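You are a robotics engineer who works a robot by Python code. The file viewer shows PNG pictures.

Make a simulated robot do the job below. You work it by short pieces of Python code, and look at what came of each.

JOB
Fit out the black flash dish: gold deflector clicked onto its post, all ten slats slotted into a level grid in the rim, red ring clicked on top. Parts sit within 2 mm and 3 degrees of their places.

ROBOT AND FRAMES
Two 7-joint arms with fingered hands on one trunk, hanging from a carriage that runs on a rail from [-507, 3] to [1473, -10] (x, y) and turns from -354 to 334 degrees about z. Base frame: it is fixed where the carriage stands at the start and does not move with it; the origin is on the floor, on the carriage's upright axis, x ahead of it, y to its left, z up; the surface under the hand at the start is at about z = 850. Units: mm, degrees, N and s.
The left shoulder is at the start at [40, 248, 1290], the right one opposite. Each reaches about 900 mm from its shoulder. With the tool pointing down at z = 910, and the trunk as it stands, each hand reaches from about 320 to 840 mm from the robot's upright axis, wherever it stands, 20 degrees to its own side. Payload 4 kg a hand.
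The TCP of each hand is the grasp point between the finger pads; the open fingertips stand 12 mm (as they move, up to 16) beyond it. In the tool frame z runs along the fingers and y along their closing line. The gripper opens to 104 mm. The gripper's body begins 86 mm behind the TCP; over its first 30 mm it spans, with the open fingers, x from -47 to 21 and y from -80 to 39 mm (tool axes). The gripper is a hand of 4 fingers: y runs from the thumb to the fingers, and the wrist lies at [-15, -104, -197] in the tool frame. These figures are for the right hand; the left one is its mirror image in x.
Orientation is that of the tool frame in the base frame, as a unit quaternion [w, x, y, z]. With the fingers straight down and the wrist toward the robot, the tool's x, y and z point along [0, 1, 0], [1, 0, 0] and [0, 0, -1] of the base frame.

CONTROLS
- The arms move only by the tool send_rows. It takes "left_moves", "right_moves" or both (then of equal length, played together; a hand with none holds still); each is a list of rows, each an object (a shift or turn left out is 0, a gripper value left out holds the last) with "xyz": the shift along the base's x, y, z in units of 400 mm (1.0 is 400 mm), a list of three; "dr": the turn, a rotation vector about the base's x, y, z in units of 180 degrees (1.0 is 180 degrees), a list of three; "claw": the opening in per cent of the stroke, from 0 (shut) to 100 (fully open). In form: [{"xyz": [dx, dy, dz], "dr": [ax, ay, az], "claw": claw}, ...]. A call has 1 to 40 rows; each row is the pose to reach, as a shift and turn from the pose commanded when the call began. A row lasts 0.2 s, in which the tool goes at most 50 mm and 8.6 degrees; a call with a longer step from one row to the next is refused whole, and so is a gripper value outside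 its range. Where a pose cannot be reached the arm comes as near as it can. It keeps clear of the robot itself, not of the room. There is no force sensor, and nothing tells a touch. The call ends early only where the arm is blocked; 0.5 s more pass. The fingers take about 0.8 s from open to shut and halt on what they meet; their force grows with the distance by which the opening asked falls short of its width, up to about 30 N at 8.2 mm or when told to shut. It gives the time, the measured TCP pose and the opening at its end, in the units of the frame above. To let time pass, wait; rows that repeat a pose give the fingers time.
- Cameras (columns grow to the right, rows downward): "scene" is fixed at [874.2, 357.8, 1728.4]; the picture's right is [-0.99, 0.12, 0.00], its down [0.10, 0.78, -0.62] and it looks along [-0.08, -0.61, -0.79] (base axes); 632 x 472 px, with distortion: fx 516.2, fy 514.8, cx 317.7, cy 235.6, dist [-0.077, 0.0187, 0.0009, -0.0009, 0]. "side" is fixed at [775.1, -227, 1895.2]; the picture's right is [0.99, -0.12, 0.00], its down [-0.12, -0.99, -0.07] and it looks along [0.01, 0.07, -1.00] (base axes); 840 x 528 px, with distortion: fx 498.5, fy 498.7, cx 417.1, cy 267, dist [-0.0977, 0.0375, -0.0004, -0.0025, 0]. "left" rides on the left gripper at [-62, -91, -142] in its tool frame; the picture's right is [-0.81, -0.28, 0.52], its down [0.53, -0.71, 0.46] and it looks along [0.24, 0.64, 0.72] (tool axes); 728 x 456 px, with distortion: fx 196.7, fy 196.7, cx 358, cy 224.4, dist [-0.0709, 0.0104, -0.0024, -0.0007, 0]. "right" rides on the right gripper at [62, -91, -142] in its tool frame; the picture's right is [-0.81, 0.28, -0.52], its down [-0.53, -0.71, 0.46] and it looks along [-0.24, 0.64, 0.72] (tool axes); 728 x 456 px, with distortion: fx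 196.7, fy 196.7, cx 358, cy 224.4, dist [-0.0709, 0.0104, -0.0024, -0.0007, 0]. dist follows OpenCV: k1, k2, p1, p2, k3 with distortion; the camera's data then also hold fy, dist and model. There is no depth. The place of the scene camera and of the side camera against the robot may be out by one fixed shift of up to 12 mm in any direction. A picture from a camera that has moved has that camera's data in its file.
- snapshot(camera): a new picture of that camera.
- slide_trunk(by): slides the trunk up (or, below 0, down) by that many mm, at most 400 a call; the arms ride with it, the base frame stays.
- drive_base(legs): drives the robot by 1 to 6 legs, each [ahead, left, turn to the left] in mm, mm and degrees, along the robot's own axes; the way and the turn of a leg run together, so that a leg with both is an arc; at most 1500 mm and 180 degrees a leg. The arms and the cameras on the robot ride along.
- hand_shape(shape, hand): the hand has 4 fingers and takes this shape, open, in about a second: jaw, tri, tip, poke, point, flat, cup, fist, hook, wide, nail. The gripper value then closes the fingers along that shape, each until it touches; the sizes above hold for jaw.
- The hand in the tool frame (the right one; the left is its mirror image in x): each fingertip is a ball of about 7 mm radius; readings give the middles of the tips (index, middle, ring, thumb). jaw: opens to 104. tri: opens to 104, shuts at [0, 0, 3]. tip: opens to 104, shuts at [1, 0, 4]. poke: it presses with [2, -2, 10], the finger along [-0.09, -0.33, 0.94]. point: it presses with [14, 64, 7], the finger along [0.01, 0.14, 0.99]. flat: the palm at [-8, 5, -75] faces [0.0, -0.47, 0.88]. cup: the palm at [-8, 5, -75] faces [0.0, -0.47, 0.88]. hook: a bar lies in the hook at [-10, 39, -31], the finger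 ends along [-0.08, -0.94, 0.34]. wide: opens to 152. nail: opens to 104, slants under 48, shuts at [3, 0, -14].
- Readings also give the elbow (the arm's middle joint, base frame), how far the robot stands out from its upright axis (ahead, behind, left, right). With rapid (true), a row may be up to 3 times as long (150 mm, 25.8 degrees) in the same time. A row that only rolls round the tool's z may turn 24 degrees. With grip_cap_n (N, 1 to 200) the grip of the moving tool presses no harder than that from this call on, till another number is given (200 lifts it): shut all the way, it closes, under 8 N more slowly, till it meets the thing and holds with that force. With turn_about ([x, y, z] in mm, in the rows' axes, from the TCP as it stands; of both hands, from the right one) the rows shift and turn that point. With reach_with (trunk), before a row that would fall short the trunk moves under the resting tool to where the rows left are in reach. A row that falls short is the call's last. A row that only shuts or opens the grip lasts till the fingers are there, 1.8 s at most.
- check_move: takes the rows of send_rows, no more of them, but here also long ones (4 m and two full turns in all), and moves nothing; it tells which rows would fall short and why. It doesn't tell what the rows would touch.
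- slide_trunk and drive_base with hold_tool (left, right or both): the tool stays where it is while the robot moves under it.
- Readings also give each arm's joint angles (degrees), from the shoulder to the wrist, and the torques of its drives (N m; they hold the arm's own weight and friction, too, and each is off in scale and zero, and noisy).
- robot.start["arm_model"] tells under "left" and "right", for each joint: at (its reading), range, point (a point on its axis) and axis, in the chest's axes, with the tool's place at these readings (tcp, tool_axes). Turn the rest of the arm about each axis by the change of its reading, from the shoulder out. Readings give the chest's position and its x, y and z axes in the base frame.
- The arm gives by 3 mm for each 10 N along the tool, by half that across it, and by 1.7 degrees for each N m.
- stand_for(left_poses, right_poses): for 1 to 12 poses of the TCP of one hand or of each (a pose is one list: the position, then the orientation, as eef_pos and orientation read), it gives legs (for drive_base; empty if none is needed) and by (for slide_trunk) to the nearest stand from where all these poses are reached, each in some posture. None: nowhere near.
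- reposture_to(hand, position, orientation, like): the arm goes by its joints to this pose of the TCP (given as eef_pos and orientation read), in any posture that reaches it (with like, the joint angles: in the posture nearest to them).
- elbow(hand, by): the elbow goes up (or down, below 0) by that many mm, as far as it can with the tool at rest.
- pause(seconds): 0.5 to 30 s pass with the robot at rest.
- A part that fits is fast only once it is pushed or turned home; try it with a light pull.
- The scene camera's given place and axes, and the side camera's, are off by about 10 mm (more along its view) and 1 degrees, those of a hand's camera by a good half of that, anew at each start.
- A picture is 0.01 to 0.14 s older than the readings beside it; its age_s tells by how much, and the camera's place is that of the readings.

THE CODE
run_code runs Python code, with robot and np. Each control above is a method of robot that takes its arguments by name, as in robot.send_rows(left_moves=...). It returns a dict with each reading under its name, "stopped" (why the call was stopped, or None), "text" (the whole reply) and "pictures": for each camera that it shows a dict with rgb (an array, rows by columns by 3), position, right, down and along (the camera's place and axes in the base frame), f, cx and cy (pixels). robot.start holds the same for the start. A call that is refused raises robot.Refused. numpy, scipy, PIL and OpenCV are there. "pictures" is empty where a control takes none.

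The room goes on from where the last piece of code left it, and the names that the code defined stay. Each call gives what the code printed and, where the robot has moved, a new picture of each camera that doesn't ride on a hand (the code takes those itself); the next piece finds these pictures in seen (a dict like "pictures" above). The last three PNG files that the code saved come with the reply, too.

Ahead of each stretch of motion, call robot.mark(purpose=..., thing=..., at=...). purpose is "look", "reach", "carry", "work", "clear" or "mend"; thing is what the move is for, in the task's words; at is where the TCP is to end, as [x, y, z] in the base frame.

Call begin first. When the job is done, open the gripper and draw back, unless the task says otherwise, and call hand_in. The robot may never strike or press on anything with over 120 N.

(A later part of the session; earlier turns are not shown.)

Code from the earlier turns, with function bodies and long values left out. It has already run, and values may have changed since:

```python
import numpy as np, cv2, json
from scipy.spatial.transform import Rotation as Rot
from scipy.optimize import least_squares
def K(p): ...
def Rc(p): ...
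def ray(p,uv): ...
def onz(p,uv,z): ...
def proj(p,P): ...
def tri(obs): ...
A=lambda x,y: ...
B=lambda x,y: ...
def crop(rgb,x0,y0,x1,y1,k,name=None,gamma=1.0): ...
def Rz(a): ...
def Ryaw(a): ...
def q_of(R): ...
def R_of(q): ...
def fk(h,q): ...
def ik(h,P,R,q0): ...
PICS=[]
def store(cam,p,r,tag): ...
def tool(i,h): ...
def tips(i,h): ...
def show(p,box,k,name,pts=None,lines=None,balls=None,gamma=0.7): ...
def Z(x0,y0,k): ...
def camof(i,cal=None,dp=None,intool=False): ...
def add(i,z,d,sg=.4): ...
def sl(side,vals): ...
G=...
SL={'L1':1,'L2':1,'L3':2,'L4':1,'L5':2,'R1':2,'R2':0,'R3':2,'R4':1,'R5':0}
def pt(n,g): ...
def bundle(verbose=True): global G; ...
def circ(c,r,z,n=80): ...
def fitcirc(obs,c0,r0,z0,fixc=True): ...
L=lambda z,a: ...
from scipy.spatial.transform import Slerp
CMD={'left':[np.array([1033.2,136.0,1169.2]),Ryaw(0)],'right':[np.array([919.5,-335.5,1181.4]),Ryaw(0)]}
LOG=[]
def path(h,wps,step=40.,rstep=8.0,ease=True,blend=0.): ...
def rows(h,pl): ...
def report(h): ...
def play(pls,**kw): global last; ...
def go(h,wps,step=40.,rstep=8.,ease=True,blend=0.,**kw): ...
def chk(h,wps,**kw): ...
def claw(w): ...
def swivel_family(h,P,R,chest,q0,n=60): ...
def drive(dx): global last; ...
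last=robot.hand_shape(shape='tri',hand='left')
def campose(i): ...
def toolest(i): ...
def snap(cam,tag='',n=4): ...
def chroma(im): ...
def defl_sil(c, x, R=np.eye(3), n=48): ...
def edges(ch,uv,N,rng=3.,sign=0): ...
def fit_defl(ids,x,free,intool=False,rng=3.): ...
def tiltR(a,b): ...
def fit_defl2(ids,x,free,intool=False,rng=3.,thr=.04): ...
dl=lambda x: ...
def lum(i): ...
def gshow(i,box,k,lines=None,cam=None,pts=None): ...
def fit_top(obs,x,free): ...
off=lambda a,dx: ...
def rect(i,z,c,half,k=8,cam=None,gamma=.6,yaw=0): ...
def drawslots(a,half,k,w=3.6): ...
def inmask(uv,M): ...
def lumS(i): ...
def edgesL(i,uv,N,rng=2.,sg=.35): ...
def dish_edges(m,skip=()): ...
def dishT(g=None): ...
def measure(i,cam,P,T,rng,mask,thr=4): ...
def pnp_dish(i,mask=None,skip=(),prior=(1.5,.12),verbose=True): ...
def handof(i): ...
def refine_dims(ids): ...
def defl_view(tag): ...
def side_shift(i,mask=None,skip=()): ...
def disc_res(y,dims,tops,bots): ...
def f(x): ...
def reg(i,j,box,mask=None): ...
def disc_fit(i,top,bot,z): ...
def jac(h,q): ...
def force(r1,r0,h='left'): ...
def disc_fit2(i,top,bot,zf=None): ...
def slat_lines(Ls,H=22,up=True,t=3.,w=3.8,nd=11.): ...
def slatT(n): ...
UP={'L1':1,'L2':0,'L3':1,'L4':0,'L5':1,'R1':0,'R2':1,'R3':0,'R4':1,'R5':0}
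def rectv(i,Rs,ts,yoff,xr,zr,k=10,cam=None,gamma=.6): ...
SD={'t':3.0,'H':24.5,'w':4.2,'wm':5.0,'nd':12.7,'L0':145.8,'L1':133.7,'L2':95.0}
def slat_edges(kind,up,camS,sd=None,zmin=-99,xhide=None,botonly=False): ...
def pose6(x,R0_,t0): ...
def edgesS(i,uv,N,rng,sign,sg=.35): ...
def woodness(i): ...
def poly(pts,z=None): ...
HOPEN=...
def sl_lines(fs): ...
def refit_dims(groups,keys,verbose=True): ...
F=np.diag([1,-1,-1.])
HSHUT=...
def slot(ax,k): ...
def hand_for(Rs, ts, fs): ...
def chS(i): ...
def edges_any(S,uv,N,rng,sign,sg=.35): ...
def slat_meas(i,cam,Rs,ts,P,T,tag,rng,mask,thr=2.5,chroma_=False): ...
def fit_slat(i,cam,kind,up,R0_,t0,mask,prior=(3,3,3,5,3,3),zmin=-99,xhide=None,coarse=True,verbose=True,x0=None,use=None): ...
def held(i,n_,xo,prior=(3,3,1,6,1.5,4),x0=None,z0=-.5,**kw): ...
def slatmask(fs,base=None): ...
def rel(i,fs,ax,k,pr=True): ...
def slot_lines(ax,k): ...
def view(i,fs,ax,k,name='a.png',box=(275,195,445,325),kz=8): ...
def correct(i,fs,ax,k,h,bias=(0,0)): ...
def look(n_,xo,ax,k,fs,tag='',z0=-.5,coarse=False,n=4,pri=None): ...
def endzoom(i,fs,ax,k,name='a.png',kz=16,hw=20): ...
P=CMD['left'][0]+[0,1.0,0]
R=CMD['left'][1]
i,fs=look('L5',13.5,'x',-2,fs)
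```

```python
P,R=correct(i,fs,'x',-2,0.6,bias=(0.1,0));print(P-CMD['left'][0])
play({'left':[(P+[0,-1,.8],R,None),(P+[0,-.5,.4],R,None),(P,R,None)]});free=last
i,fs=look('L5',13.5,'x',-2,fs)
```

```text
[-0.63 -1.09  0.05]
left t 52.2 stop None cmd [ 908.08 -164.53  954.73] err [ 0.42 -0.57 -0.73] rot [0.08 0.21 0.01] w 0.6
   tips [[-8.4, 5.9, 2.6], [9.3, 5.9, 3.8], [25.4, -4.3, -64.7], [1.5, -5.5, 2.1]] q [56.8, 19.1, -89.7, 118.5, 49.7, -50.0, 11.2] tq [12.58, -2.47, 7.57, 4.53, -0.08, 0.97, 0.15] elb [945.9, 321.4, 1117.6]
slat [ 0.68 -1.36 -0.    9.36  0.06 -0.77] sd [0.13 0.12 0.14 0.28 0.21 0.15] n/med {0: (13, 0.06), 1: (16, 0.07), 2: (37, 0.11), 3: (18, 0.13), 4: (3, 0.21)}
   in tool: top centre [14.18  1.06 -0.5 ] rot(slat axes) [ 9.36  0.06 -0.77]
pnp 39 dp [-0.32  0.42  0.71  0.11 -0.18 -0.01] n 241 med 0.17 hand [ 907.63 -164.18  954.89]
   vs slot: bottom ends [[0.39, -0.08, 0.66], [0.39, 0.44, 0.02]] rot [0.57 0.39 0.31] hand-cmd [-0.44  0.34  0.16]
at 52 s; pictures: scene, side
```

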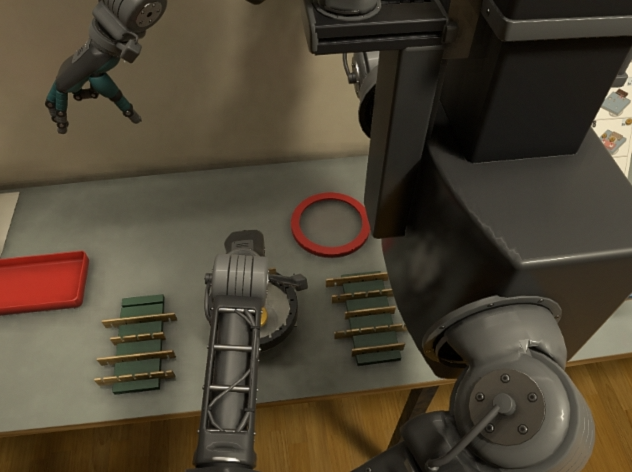

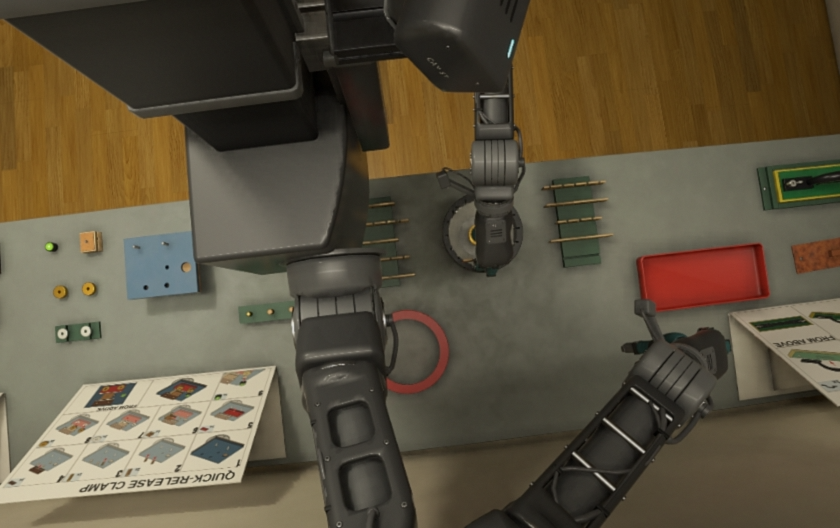

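```python
robot.mark(purpose='work',thing='short slat, notches up',at=[float(v) for v in CMD['left'][0]-[0,0,12]])
P,R=CMD['left']
play({'left':[(P-[0,0,d],R,None) for d in(.8,1.6,2.4)]});print('force',force(last,free))
i,fs=look('L5',13.5,'x',-2,fs);endzoom(i,fs,'x',-2)
```

```text
left t 53.0 stop None cmd [ 908.08 -164.53  952.33] err [ 0.32 -0.57 -1.43] rot [ 0.09  0.09 -0.1 ] w 0.6
   tips [[-8.4, 5.9, 2.6], [9.3, 5.9, 3.8], [25.4, -4.3, -64.7], [1.5, -5.5, 2.1]] q [56.5, 19.1, -89.9, 118.2, 49.4, -49.7, 11.0] tq [12.28, -2.54, 7.44, 4.32, -0.09, 1.0, 0.11] elb [944.9, 320.2, 1114.4]
force [ 0.08 -0.8  -0.87]
slat [ 0.64 -1.43  0.01  9.67  0.05 -0.95] sd [0.13 0.12 0.14 0.29 0.22 0.16] n/med {0: (13, 0.1), 1: (16, 0.08), 2: (37, 0.1), 3: (18, 0.23), 4: (3, 0.14)}
   in tool: top centre [14.14  1.13 -0.51] rot(slat axes) [ 9.67  0.05 -0.95]
pnp 40 dp [ 0.92  0.8   1.49  0.09 -0.25 -0.1 ] n 239 med 0.17 hand [ 907.89 -164.42  951.83]
   vs slot: bottom ends [[0.64, -0.14, -2.42], [0.64, 0.08, -2.96]] rot [0.81 0.33 0.13] hand-cmd [-0.19  0.11 -0.5 ]
at 53 s; pictures: scene, side, a.png
```

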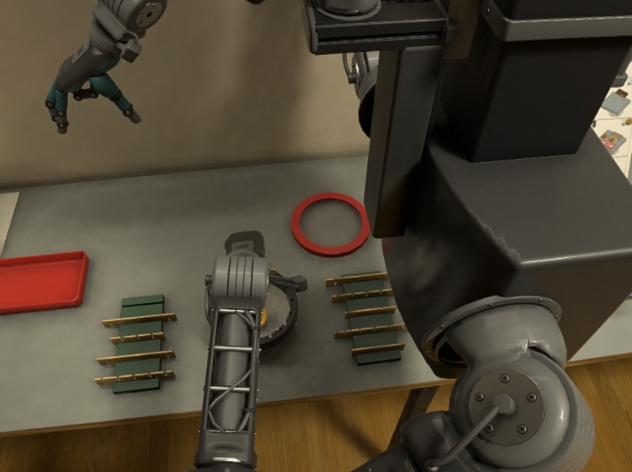

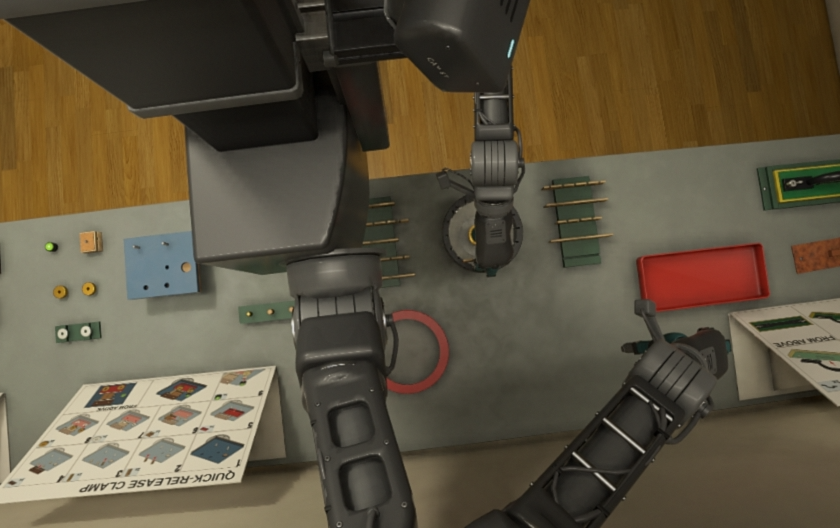

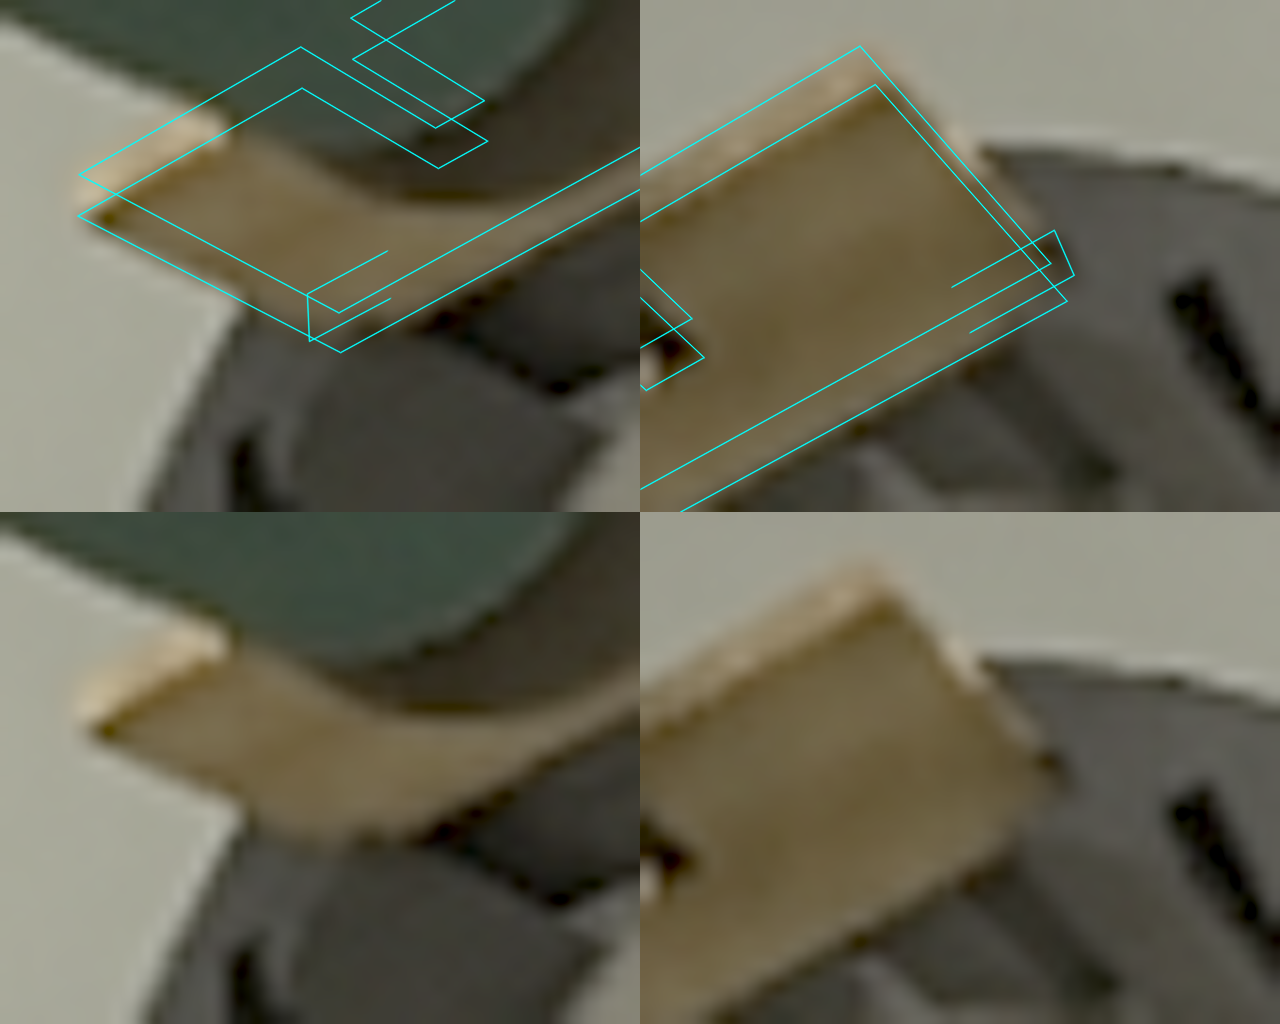

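```python
P,R=CMD['left'];P=P+[-0.5,0,0]
pl=[(P-[0,0,d],R,None) for d in(3,6,8.5,8.5)]+[(P-[0,0,8.5],R,claw(12))]
play({'left':pl});print('force',force(last,free))
i=snap('left','rel-L5',n=4);pnp_dish(i,mask=slatmask(fs,HOPEN),skip=[('x',-2)])
Rs,ts=slot('x',-2)
show(camof(i),(275,195,445,325),8,'a.png',lines=[l@Rs.T+ts for l in slat_lines(94.8,24.5,True,3,4,12.7)]);
```

```text
left t 55.0 stop None cmd [ 907.58 -164.53  943.83] err [ 0.22 -0.17 -0.23] rot [0.09 0.1  0.02] w 12.0
   tips [[-8.2, 12.0, 3.9], [8.6, 13.2, 4.5], [25.0, -7.0, -56.4], [0.3, -12.4, 3.1]] q [55.8, 19.2, -90.5, 117.6, 48.6, -49.0, 10.7] tq [12.62, -3.13, 7.5, 4.45, -0.03, 0.89, 0.19] elb [940.2, 320.4, 1111.3]
force [-0.28 -0.12 -0.27]
pnp 41 dp [-0.15 -0.1  -0.25  0.12 -0.12 -0.  ] n 233 med 0.17 hand [ 907.1  -164.24  943.67]
at 55 s; pictures: scene, side, a.png
```

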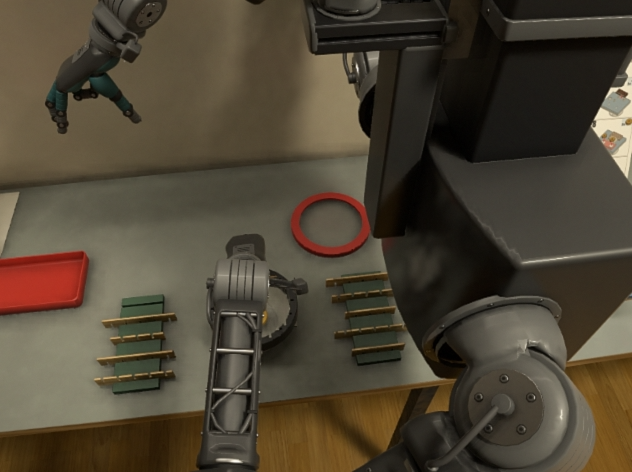

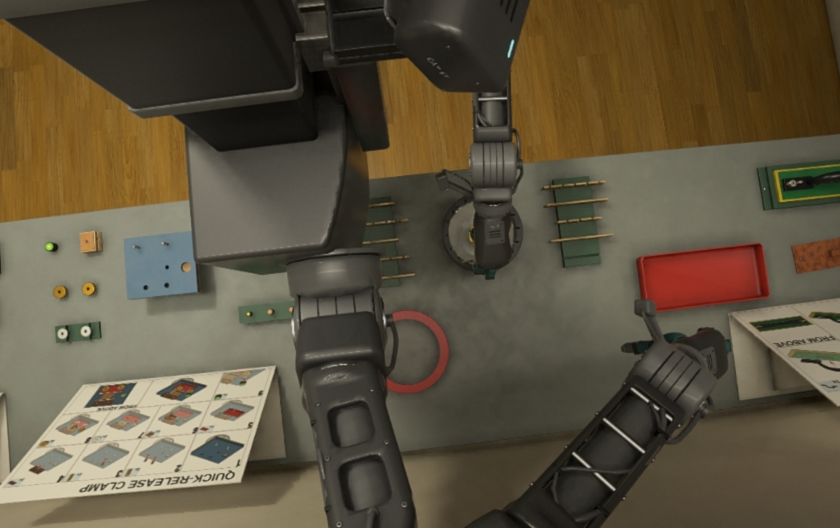

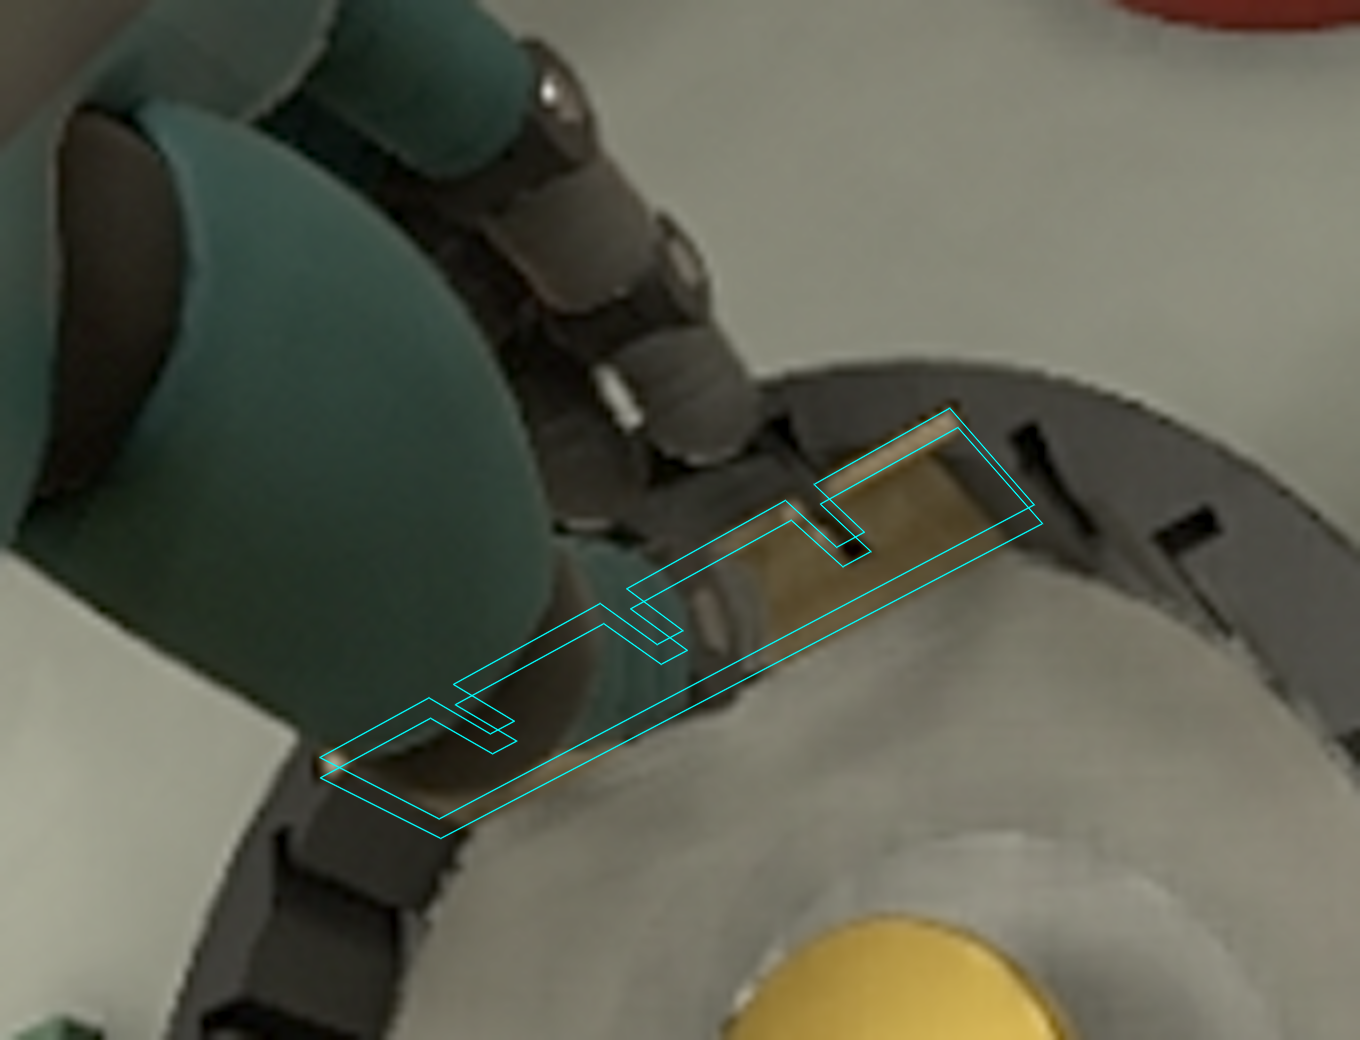

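```python
INRACK={n_:True for n_ in SL};INRACK['L5']=False
def rack_edges(side):
    hw,hl=G['rw']/2,G['rl']/2;P=[];T=[]
    for y in np.arange(-hl+3,hl-2,2.):
        for s_ in(1,-1):P.append((s_*hw,y,0));T.append((0,1,0))
    for x in np.arange(-hw+3,hw-2,2.):
        for s_ in(1,-1):P.append((x,s_*hl,0));T.append((1,0,0))
    Rr=Rz(G['ryaw']);return np.array(P)@Rr.T+[G[side+'x'],G[side+'y'],G['rz']],np.array(T,float)@Rr.T
def pnp_rack(i,side,names,mask,verbose=True):
    P,T=rack_edges(side);cam=camof(i,dp=np.zeros(6));M=mask.copy()
    for n_ in names:
        Rs,ts=slatT(n_);pts=proj(cam,np.vstack([l@Rs.T+ts for l in slat_lines(SD['L%d'%SL[n_]])]));m=np.zeros_like(M)
        cv2.fillConvexPoly(m,cv2.convexHull(pts.round().astype(np.int32)),1);M|=cv2.dilate(m,np.ones((11,11),np.uint8))
    dp=np.zeros(6)
    for rng in(4,3,2.,1.5,1.2,1.2):
        cam=camof(i,dp=dp);uv=proj(cam,P);d=proj(cam,P+T*.3)-uv;d/=np.linalg.norm(d,axis=1)[:,None];N=np.c_[-d[:,1],d[:,0]]
        ctr=np.array([G[side+'x'],G[side+'y'],G['rz']]);out=np.cross(T,[0,0,1.]);out*=np.sign(((P-ctr)*out).sum(1))[:,None]
        inn=np.sign(((proj(cam,P-out)-uv)*N).sum(1));facing=((cam['position']-P)*out).sum(1)>0
        o,g=edges_any(lumS(i),uv,N,rng,np.where(facing,inn,-inn));ok=(g>3)&~inmask(uv,M)&(((P-cam['position'])@cam['along'])/np.linalg.norm(P-cam['position'],axis=1)>.6);m=(uv*N).sum(1)+o
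        f=lambda x:np.r_[((proj(camof(i,dp=x),P[ok])*N[ok]).sum(1)-m[ok])/.4,x[:3]/2,x[3:]/.12]
        r=least_squares(f,dp,loss='soft_l1');dp=r.x
    PICS[i]['dp']=dp;sg=np.sqrt(np.diag(np.linalg.inv(r.jac.T@r.jac)))
    if verbose: print('rack pnp',i,'dp',dp,'sd',sg[:3],'n',ok.sum(),'med',round(np.median(np.abs(r.fun[:-6]))*.4,2),'hand',handof(i)[0])
for i_,M_ in((30,HOPEN),(31,HSHUT)):
    pnp_rack(i_,'L',['L1','L2','L3','L4','L5'],M_)
    for n_ in('L4','L3','L2'):
        f_=fit_slat(i_,camof(i_),SL[n_],UP[n_],*slatT(n_),M_,prior=(2,2,1.5,1.5,.3,.5),zmin=-17,xhide=47,coarse=False)
```

```text
rack pnp 30 dp [ 0.7  -0.01 -2.01  0.03  0.   -0.22] sd [0.15 2.   0.3 ] n 66 med 0.1 hand [1132.37 -179.39  896.15]
slat [ 0.02 -1.86 -1.82  0.48 -0.01 -0.09] sd [0.1  0.14 0.39 0.25 0.26 0.1 ] n/med {0: (87, 0.06), 1: (87, 0.06), 2: (12, 0.11), 3: (18, 0.09), 4: (6, 0.17)}
slat [ 0.69 -2.03 -3.99  0.51 -0.29 -0.11] sd [0.2  0.07 0.54 0.47 0.39 0.07] n/med {0: (43, 0.05), 1: (43, 0.07), 3: (18, 0.34), 4: (3, 0.19), 5: (12, 0.12)}
slat [-0.   -0.91  7.85  1.72  0.15 -0.23] sd [0.12 0.18 1.38 0.19 0.32 0.04] n/med {0: (33, 0.26), 1: (85, 0.12), 2: (12, 0.28), 3: (16, 0.26)}
rack pnp 31 dp [-0.14  0.   -2.24  0.04  0.01 -0.24] sd [0.16 2.   0.31] n 62 med 0.11 hand [1122.56 -179.46  877.98]
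slat [ 0.2   0.41 -1.48  0.53  0.01 -0.09] sd [0.1  0.16 0.41 0.23 0.26 0.1 ] n/med {0: (87, 0.05), 1: (87, 0.04), 2: (12, 0.07), 3: (18, 0.18), 4: (6, 0.29)}
slat [ 0.17  0.33 -2.14  0.16 -0.15 -0.06] sd [0.22 0.06 0.47 0.36 0.29 0.06] n/med {0: (43, 0.07), 1: (43, 0.08), 3: (18, 0.14), 4: (3, 0.19), 5: (12, 0.14)}
slat [ 0.13  0.38 -1.69 -0.43 -0.06 -0.07] sd [0.06 0.05 0.33 0.13 0.24 0.04] n/med {0: (87, 0.08), 1: (87, 0.09), 2: (12, 0.05), 3: (18, 0.1), 4: (6, 0.11)}
at 55 s; pictures: none, as the robot has not moved
```

```python
def Rx(a): return Rot.from_euler('x',a,degrees=True).as_matrix()
ROLL=7.;NAME={(2,1):'short slat, notches up',(1,1):'medium slat, notches up',(0,1):'long slat, notches up',(2,0):'short slat, notches down',(1,0):'medium slat, notches down',(0,0):'long slat, notches down'}
def nm(n_): return NAME[(SL[n_],UP[n_])]
def chain(h,segs):
    """segs: list of (wps,kwargs) or explicit row lists"""
    c0=CMD[h];pl=[]
    for sgm in segs:
        pl+=sgm if isinstance(sgm,list) else path(h,sgm[0],**sgm[1]);CMD[h]=[np.array(pl[-1][0]),pl[-1][1]]
    CMD[h]=c0;return pl
RACKOFF={'L':np.array([2.4,-0.3,1.1]),'R':np.array([0.,0,1.])}
def grasp_pose(n_,xo,z0=-1.):
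    Rs,ts=slatT(n_);Ph,Rh=hand_for(Rs,ts,dict(R=F@Rx(ROLL),t=np.array([xo,0.5,z0])));return Ph+RACKOFF[n_[0]],Rh
def pick(n_,xo,cap=14,prev=None):
    Pg,Rg=grasp_pose(n_,xo);P0,R0_=CMD['left']
    robot.mark(purpose='reach',thing=nm(n_),at=[float(v) for v in Pg])
    u=(Pg-P0)*[1,1,0];d=np.linalg.norm(u);u/=d;zt=max(P0[2]+6,956.)
    wps=[(np.r_[P0[:2]+u[:2]*6,zt],R0_,None),(np.r_[P0[:2]+u[:2]*min(110,d-50),zt+2],Rg,claw(17)),(Pg-u*8+[0,0,40],Rg,claw(17)),(Pg+[0,0,16],Rg,claw(17))]
    pl=chain('left',[(wps,dict(step=36,blend=.7)),[(Pg+[0,0,9],Rg,claw(15)),(Pg+[0,0,3],Rg,claw(15)),(Pg,Rg,claw(15)),(Pg,Rg,0)]])
    play({'left':pl},grip_cap_n=cap)
def gripcheck(n_,xo):
    i=snap('left','grip-'+n_,n=3);cam=camof(i,intool=True);zs=[];side=n_[0]
    pnp_rack(i,side,[k for k in INRACK if INRACK[k] and k[0]==side],HSHUT);Ph,Rh=handof(i);cw=camof(i)
    for k in INRACK:
        if INRACK[k] and k[0]==side and k!=n_ and SL[k]<2 and abs(int(k[1])-int(n_[1]))<=2:
            f_=fit_slat(i,cw,SL[k],UP[k],*slatT(k),HSHUT,prior=(2,3,2,1.5,.3,.5),zmin=-17,xhide=47,coarse=True,verbose=False);zs.append((k,f_['x'][:3].round(2),int(f_['ok'].sum())))
    print('neighbours',zs)
    Rs,ts=slatT(n_);fw=fit_slat(i,cw,SL[n_],UP[n_],Rs,ts+[0,0,-1.6],HSHUT,prior=(3,3,.3 if SL[n_]==2 else 1.5,5,.2,1.5),zmin=-17,xhide=47,coarse=True)
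    t=Rh.T@(fw['t']-Ph);rv=np.degrees(Rot.from_matrix(F.T@Rh.T@fw['R']).as_rotvec());print('in tool',t,rv,'hand-cmd',Ph+[0,0,1.6]-CMD['left'][0])
    show(cw,(270,185,450,330),7,'a.png',lines=sl_lines(fw));return i,fw,t,rv
print(grasp_pose('L5',13.7,-.5)[0])
pick('L3',13.5);i,fw,t,rv=gripcheck('L3',13.5)
```

```text
[1123.9  -178.23  880.56]
left t 59.0 stop None cmd [1124.7  -102.42  880.06] err [-0.2   0.12 -2.06] rot [-0.11  0.09  0.11] w 0.0
   tips [[-8.2, 7.2, 3.5], [9.5, 5.9, 3.8], [25.4, -6.6, -61.4], [-0.3, -6.2, 2.4]] q [59.0, 18.4, -83.6, 79.7, 90.2, -44.4, -42.3] tq [17.26, -2.39, 8.03, 3.74, 0.46, 0.74, 0.19] elb [953.4, 318.1, 1129.2]
rack pnp 42 dp [-0.78 -0.65 -1.73  0.08  0.   -0.35] sd [0.11 0.05 0.18] n 92 med 0.1 hand [1123.4  -103.28  876.84]
neighbours [('L1', array([ 0.05, -0.8 , -1.84]), 178), ('L2', array([ 0.01, -0.48, -1.  ]), 210), ('L4', array([-0.17,  2.23,  1.29]), 71)]
slat [ 1.31 -1.84 -0.26 -0.24  0.14  0.51] sd [0.17 0.28 0.33 1.13 0.25 0.24] n/med {0: (14, 0.11), 1: (16, 0.09), 3: (18, 0.09), 4: (3, 0.85)}
in tool [13.7   1.19 -1.21] [ 6.98 -0.06  0.65] hand-cmd [-1.3  -0.86 -1.62]
at 59 s; pictures: scene, side, a.png
```

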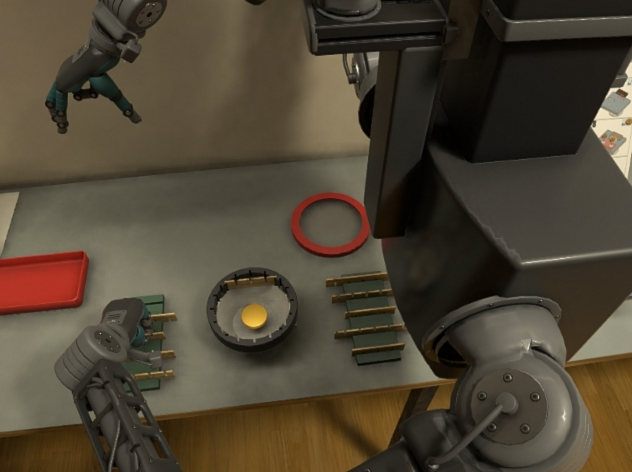

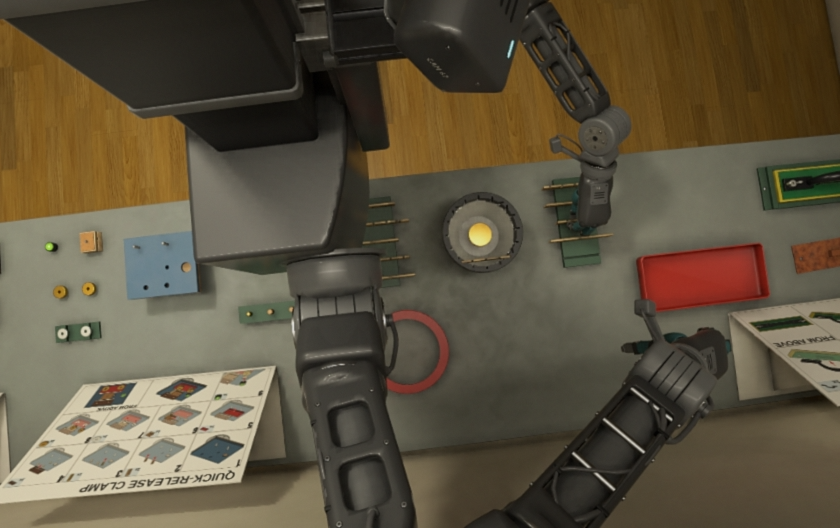

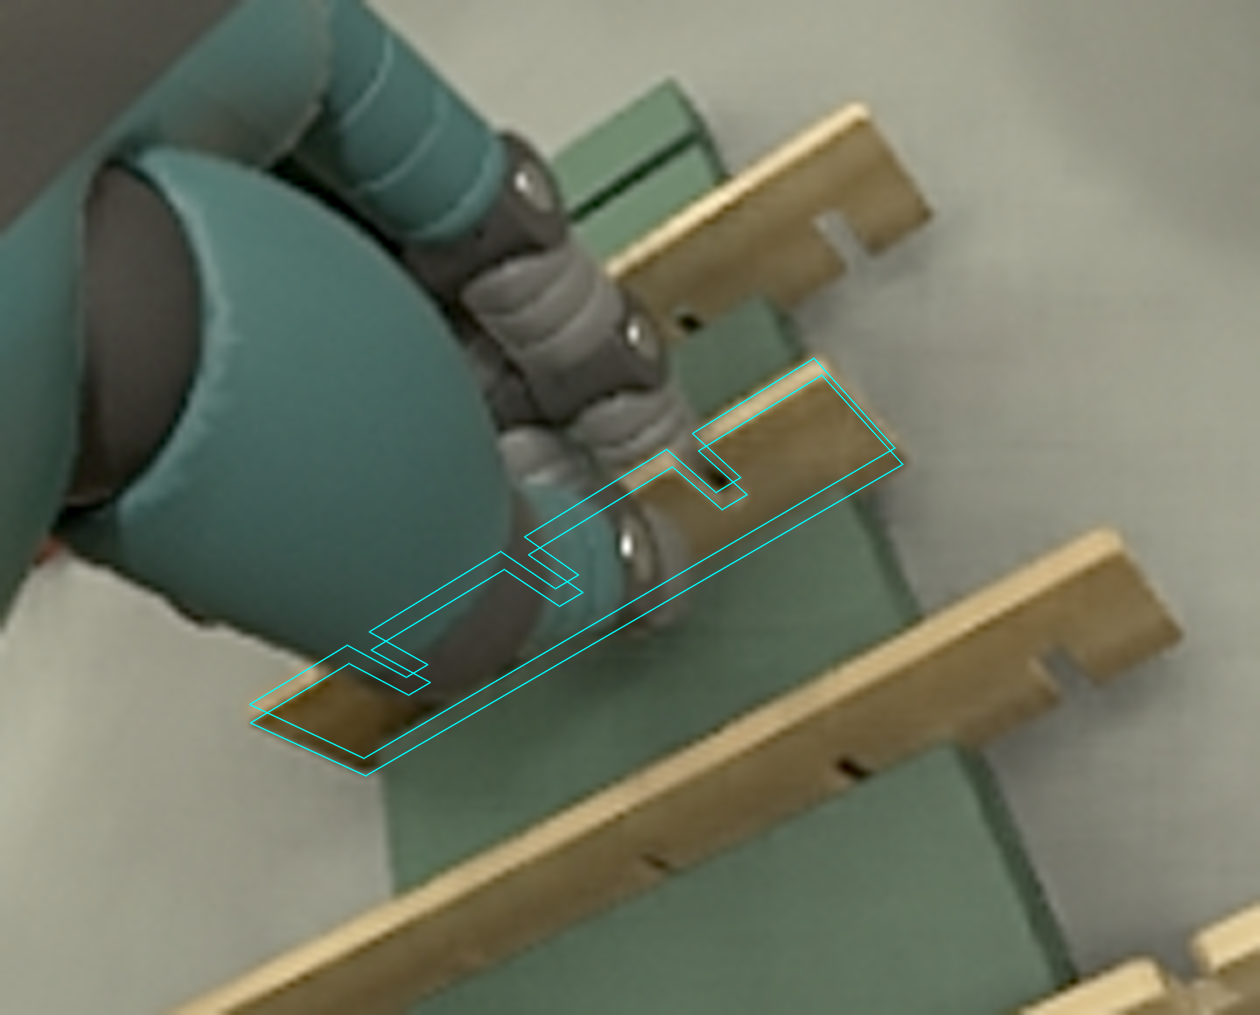

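```python
DISHOFF={'x':np.array([-0.5,0.33,-0.3]),'y':np.array([0.,0,0])}
LAT={'x':np.array([0,1.,0]),'y':np.array([1.,0,0])}
def carry(n_,t,rv,ax,k,h=3.5,via=None):
    fs0=dict(R=F@Rot.from_rotvec(np.radians(rv)).as_matrix(),t=np.array(t));Rs,ts=slot(ax,k)
    Ph,Rh=hand_for(Rs,ts+[0,0,SD['H']+h],fs0);Ph=Ph-DISHOFF[ax];P0,R0_=CMD['left'];INRACK[n_]=False
    robot.mark(purpose='carry',thing=nm(n_),at=[float(v) for v in Ph-[0,0,h+10]])
    u=(Ph-P0)*[1,1,0];d=np.linalg.norm(u);u/=d;la=LAT[ax]
    Rm=lambda f_:Slerp([0,1],Rot.from_matrix([R0_,Rh]))(f_).as_matrix()
    wps=[(P0+u*4+[0,0,48],R0_,None),(np.r_[(P0+u*45)[:2],Ph[2]+16],Rm(.3),None),(Ph-u*20+[0,0,16],Rm(.95),None),(Ph-la*2.4+[0,0,4],Rh,None)]
    pl=chain('left',[[(P0+[0,0,z],R0_,None) for z in(4,12)],(wps,dict(step=34,blend=.7)),[(Ph-la*a+[0,0,b],Rh,None) for a,b in((1.4,1.6),(.6,.6),(0,0))]])
    play({'left':pl})
def x0_of(t,rv,xo,z0): return np.r_[F.T@(np.array(t)-[xo,-.3,z0]),rv]
def nudge(i,fs,ax,k,h=0.7,bias=(0,0),back=1.0):
    P,R=correct(i,fs,ax,k,h,bias);print('nudge',P-CMD['left'][0],np.degrees(Rot.from_matrix(R@CMD['left'][1].T).as_rotvec()));la=LAT[ax]
    play({'left':[(P-la*back+[0,0,1.],R,None),(P-la*back/2+[0,0,.5],R,None),(P,R,None)]})
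z0=-1.5;t[2]=z0;t[1]-=0.3
carry('L3',t,rv,'x',2)
i,fs=look('L3',13.5,'x',2,dict(x=x0_of(t,rv,13.5,z0)),z0=z0,coarse=True);view(i,fs,'x',2);
```

```text
left t 63.1 stop None cmd [908.78 -56.42 957.32] err [ 0.72 -0.28 -0.42] rot [ 0.22  0.36 -0.26] w 0.0
   tips [[-8.2, 7.2, 3.5], [9.5, 5.9, 3.8], [25.0, -5.2, -65.2], [-0.3, -6.2, 2.4]] q [59.1, 38.5, -90.1, 130.8, 58.5, -47.3, 1.2] tq [11.49, -0.32, 6.69, 4.62, 0.05, 0.84, 0.21] elb [915.4, 419.9, 1150.0]
slat [-0.24 -1.2   0.04  7.64 -0.11  1.52] sd [0.13 0.13 0.15 0.29 0.22 0.17] n/med {0: (14, 0.14), 1: (17, 0.1), 2: (32, 0.07), 3: (18, 0.21), 4: (3, 0.19)}
   in tool: top centre [13.26  0.9  -1.54] rot(slat axes) [ 7.64 -0.11  1.52]
pnp 43 dp [-0.2   0.53  1.23 -0.12  0.08 -0.24] n 200 med 0.17 hand [909.22 -57.   957.03]
   vs slot: bottom ends [[0.38, -1.09, 3.73], [0.37, -0.29, 3.23]] rot [0.74 0.3  0.48] hand-cmd [ 0.44 -0.59 -0.29]
at 63 s; pictures: scene, side, a.png
```

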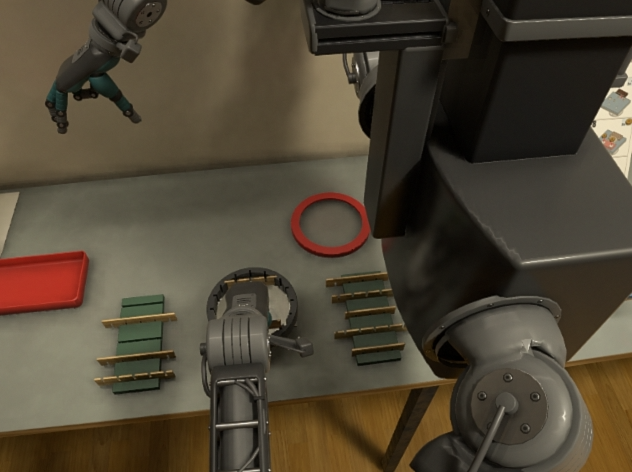

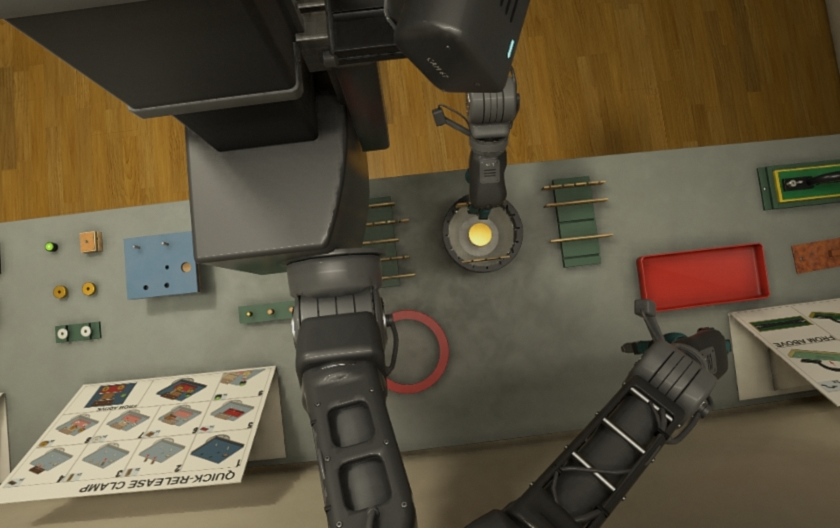

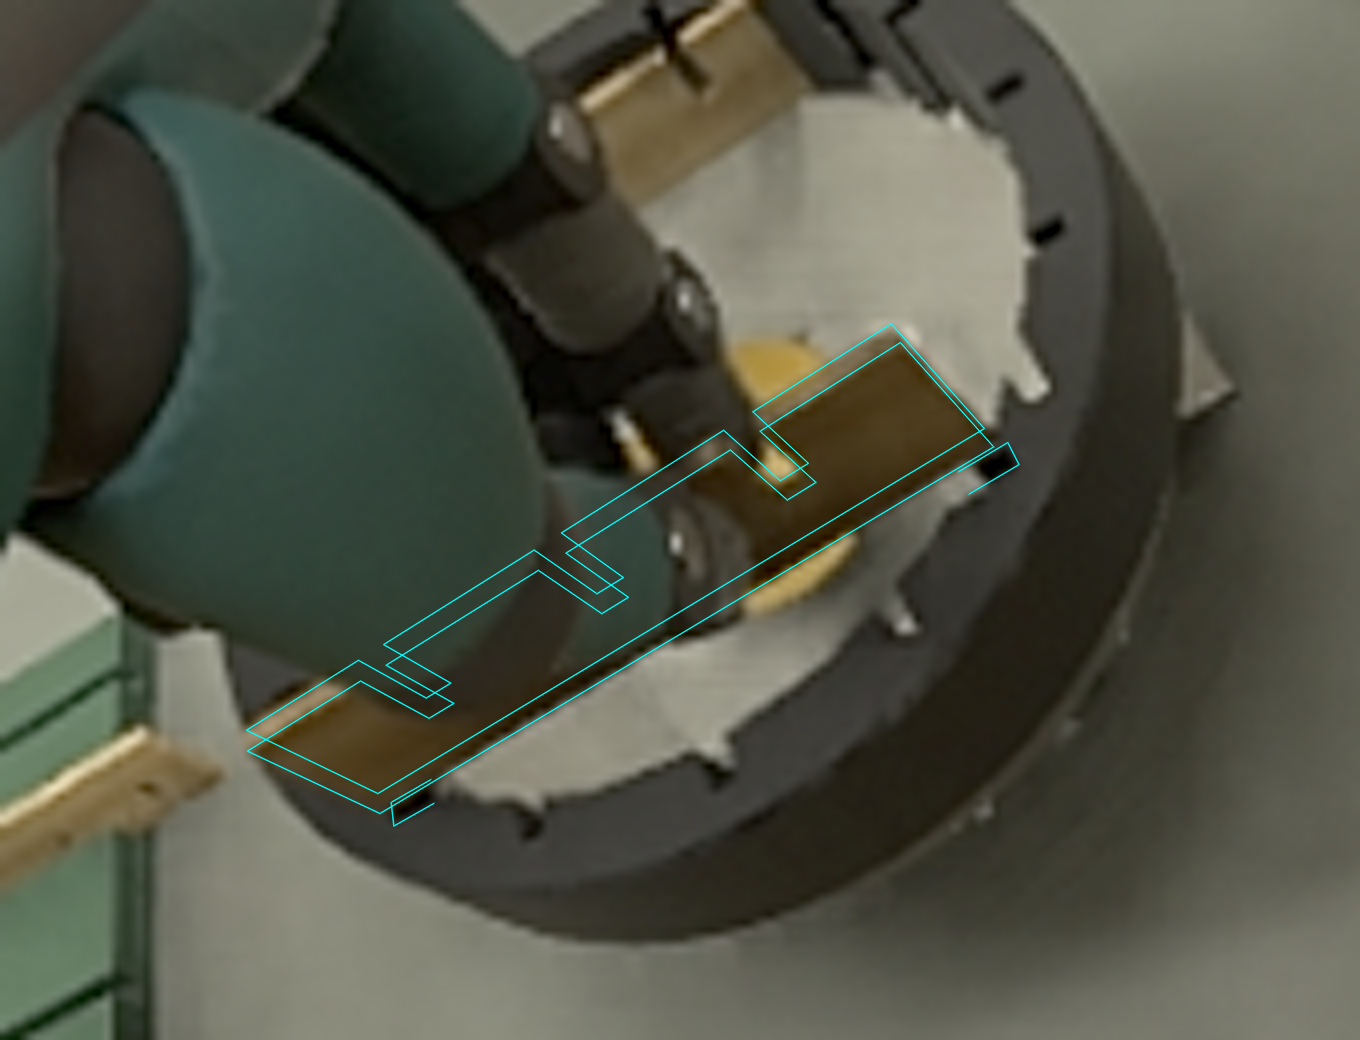

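```python
nudge(i,fs,'x',2,h=0.8,back=0.8);free=last
i,fs=look('L3',13.5,'x',2,fs,z0=z0)
```

```text
nudge [-0.48  1.1  -2.76] [-0.74 -0.29 -0.48]
left t 63.9 stop None cmd [908.3  -55.32 954.56] err [ 0.7  -0.38 -2.26] rot [-0.07  0.18 -0.21] w 0.0
   tips [[-8.2, 7.2, 3.5], [9.5, 5.9, 3.8], [25.0, -5.2, -65.2], [-0.3, -6.2, 2.4]] q [58.4, 39.3, -90.5, 130.8, 58.2, -45.6, -0.2] tq [11.4, 0.32, 6.69, 3.96, 0.02, 0.97, 0.17] elb [913.0, 422.8, 1149.4]
slat [-0.13 -1.25  0.04  7.37 -0.23  1.5 ] sd [0.15 0.13 0.15 0.29 0.27 0.2 ] n/med {0: (14, 0.11), 1: (17, 0.11), 2: (31, 0.11), 3: (17, 0.42), 4: (3, 0.1)}
   in tool: top centre [13.37  0.95 -1.54] rot(slat axes) [ 7.37 -0.23  1.5 ]
pnp 44 dp [ 0.23 -0.1  -0.08 -0.15 -0.   -0.2 ] n 197 med 0.15 hand [908.28 -56.17 953.7 ]
   vs slot: bottom ends [[-0.27, -0.58, 0.09], [-0.27, -0.56, 0.43]] rot [-0.63 -0.2   0.01] hand-cmd [-0.03 -0.85 -0.86]
at 64 s; pictures: scene, side
```

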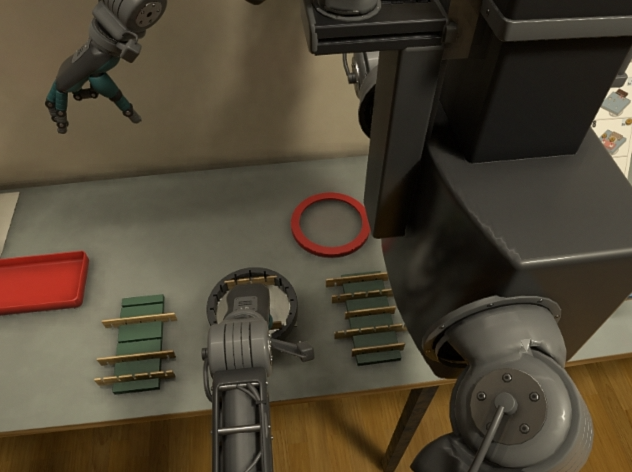

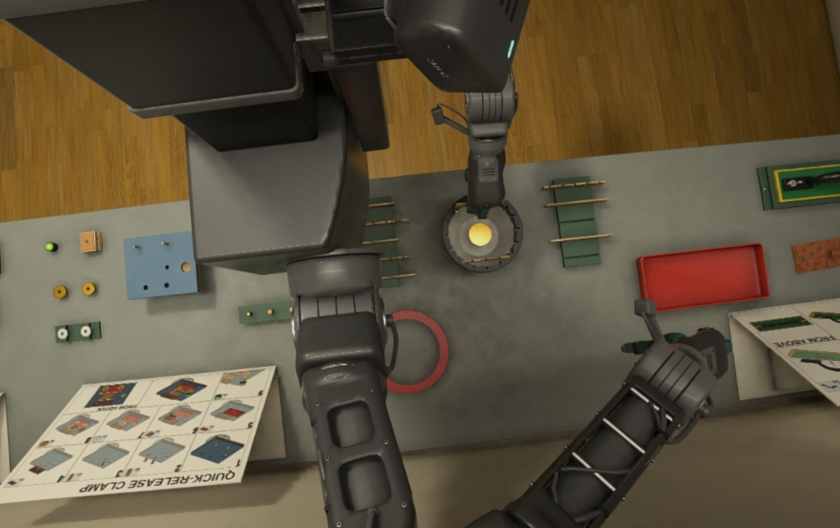

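```python
def enter(i,fs,ax,k,depth=2.6,extra=0.):
    Rr,tr=rel(i,fs,ax,k,False);Rs,ts=slot(ax,k);b=Rr@[0,0,-SD['H']]+tr;P,R=CMD['left'];la=LAT[ax]
    robot.mark(purpose='work',thing=CUR,at=[float(v) for v in P-[0,0,b[2]+10]])
    dy=-(Rs@[0,b[1],0])@la;dy=max(dy,0.) if dy>-.3 else dy;P1=P+la*dy;h=b[2]
    pl=[(P1,R,None)] if dy>.1 else []
    pl+=[(P1+la*extra*f_-[0,0,(h+depth)*f_],R,None) for f_ in(.3,.65,1)]
    play({'left':pl});print('force',force(last,free))
CUR=nm('L3');enter(i,fs,'x',2,extra=.1)
i,fs=look('L3',13.5,'x',2,fs,z0=z0);endzoom(i,fs,'x',2)
```

```text
left t 65.0 stop None cmd [908.3  -54.65 951.7 ] err [ 0.3  -0.55 -0.5 ] rot [-0.19  0.29 -0.33] w 0.0
   tips [[-8.2, 7.2, 3.5], [9.5, 5.9, 3.8], [25.2, -3.8, -65.7], [-0.3, -6.2, 2.4]] q [58.2, 39.6, -90.6, 130.8, 58.1, -45.4, -0.5] tq [11.01, -0.3, 6.26, 3.7, 0.01, 0.67, 0.13] elb [910.0, 426.6, 1149.3]
force [-0.2  -0.05 -1.65]
slat [ 0.13 -1.03 -0.02  5.65  0.01  2.14] sd [0.13 0.12 0.15 0.31 0.23 0.18] n/med {0: (14, 0.11), 1: (17, 0.06), 2: (27, 0.17), 3: (16, 0.27), 4: (3, 0.22)}
   in tool: top centre [13.63  0.73 -1.48] rot(slat axes) [5.65 0.01 2.14]
pnp 45 dp [ 2.44  1.76  0.31 -0.03 -0.01 -0.26] n 197 med 0.17 hand [908.22 -54.94 951.97]
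   vs slot: bottom ends [[-0.22, -0.38, -1.4], [-0.23, 0.65, -1.71]] rot [-2.33  0.17  0.63] hand-cmd [-0.09 -0.3   0.27]
at 65 s; pictures: scene, side, a.png
```

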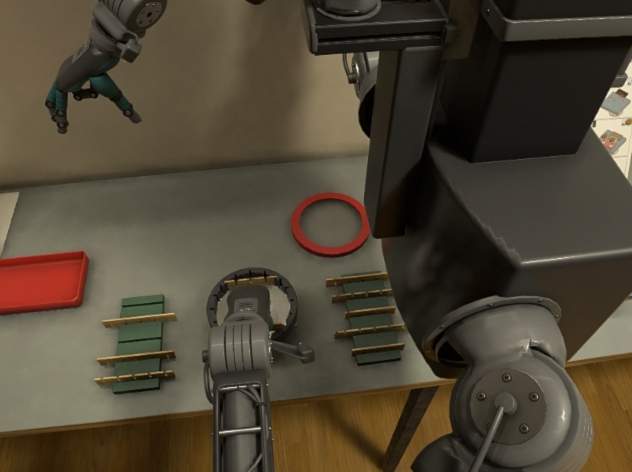

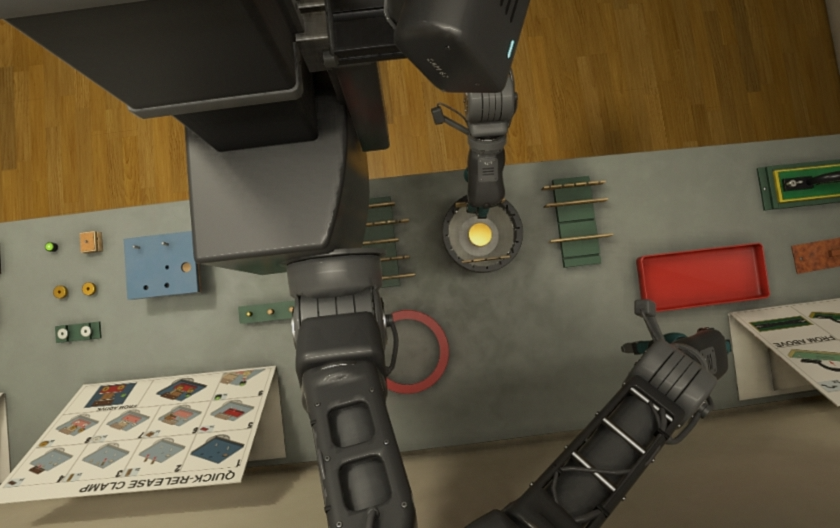

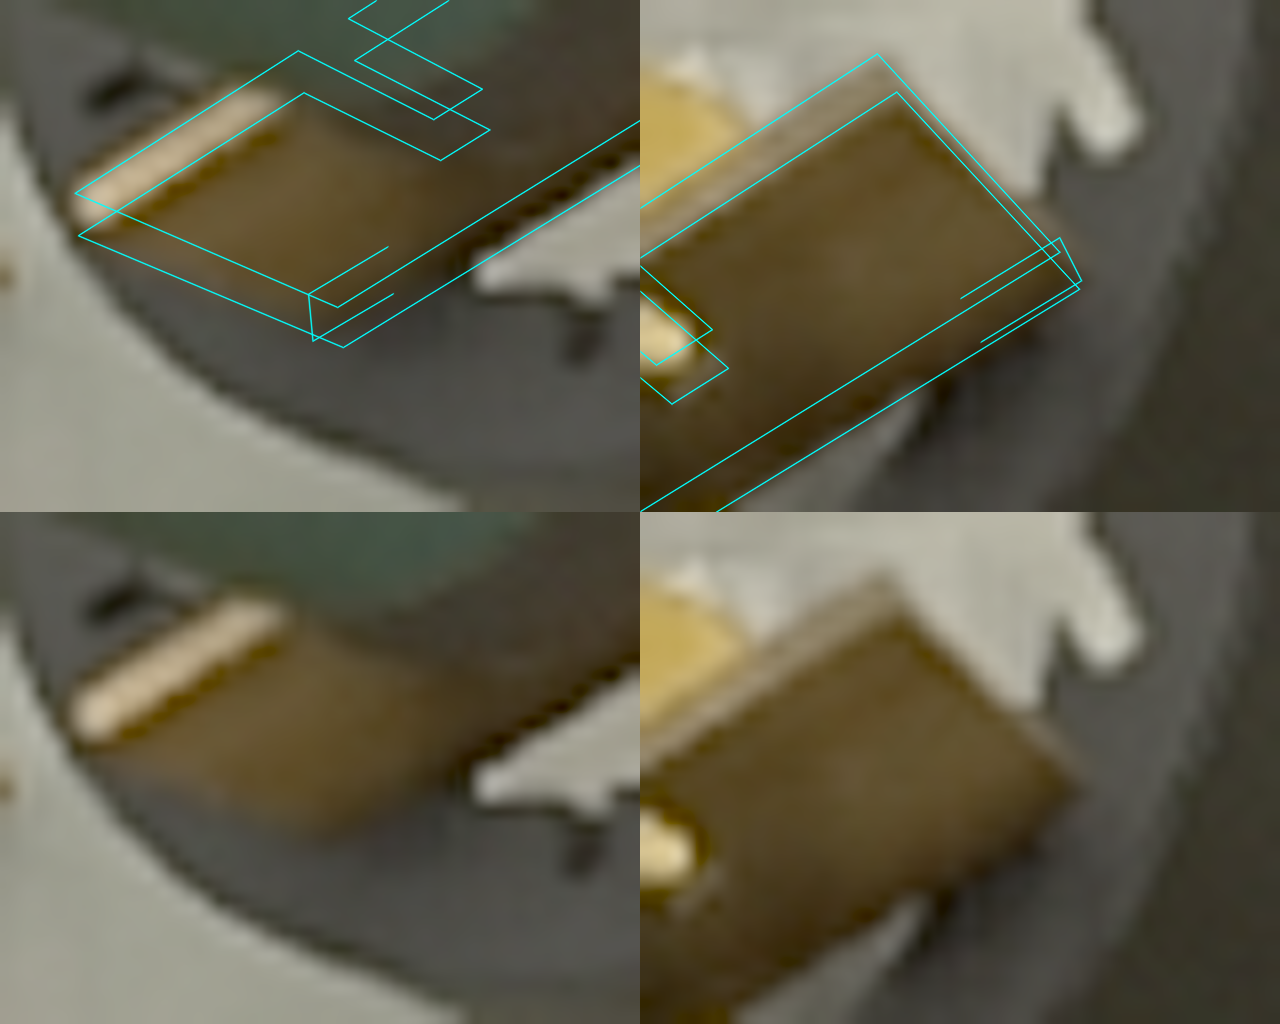

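```python
P,R=CMD['left']
play({'left':[(P+[0.1,-.1,-d],R,None) for d in(1.2,2.4,3.6)]});print('force',force(last,free))
i,fs=look('L3',13.5,'x',2,fs,z0=z0)
```

```text
left t 66.0 stop None cmd [908.4  -54.75 948.1 ] err [ 0.8  -1.15 -0.3 ] rot [-0.07  0.29 -0.22] w 0.0
   tips [[-8.2, 7.2, 3.5], [9.5, 5.9, 3.8], [25.2, -3.8, -65.7], [-0.3, -6.2, 2.4]] q [57.8, 39.4, -90.9, 130.2, 57.7, -45.0, -0.8] tq [11.22, -0.43, 6.46, 4.07, 0.0, 0.79, 0.17] elb [910.1, 426.4, 1146.3]
force [-0.31 -0.03 -0.68]
slat [ 0.08 -1.13  0.03  5.78 -0.16  1.97] sd [0.15 0.12 0.15 0.32 0.25 0.19] n/med {0: (14, 0.08), 1: (17, 0.07), 2: (24, 0.17), 3: (15, 0.23), 4: (3, 0.17)}
   in tool: top centre [13.58  0.83 -1.53] rot(slat axes) [ 5.78 -0.16  1.97]
pnp 46 dp [ 0.88  0.81  1.06 -0.05  0.04 -0.19] n 207 med 0.18 hand [908.57 -55.59 946.78]
   vs slot: bottom ends [[0.15, -0.91, -6.66], [0.14, -0.12, -6.71]] rot [-2.14  0.02  0.48] hand-cmd [ 0.17 -0.84 -1.31]
at 66 s; pictures: scene, side
```

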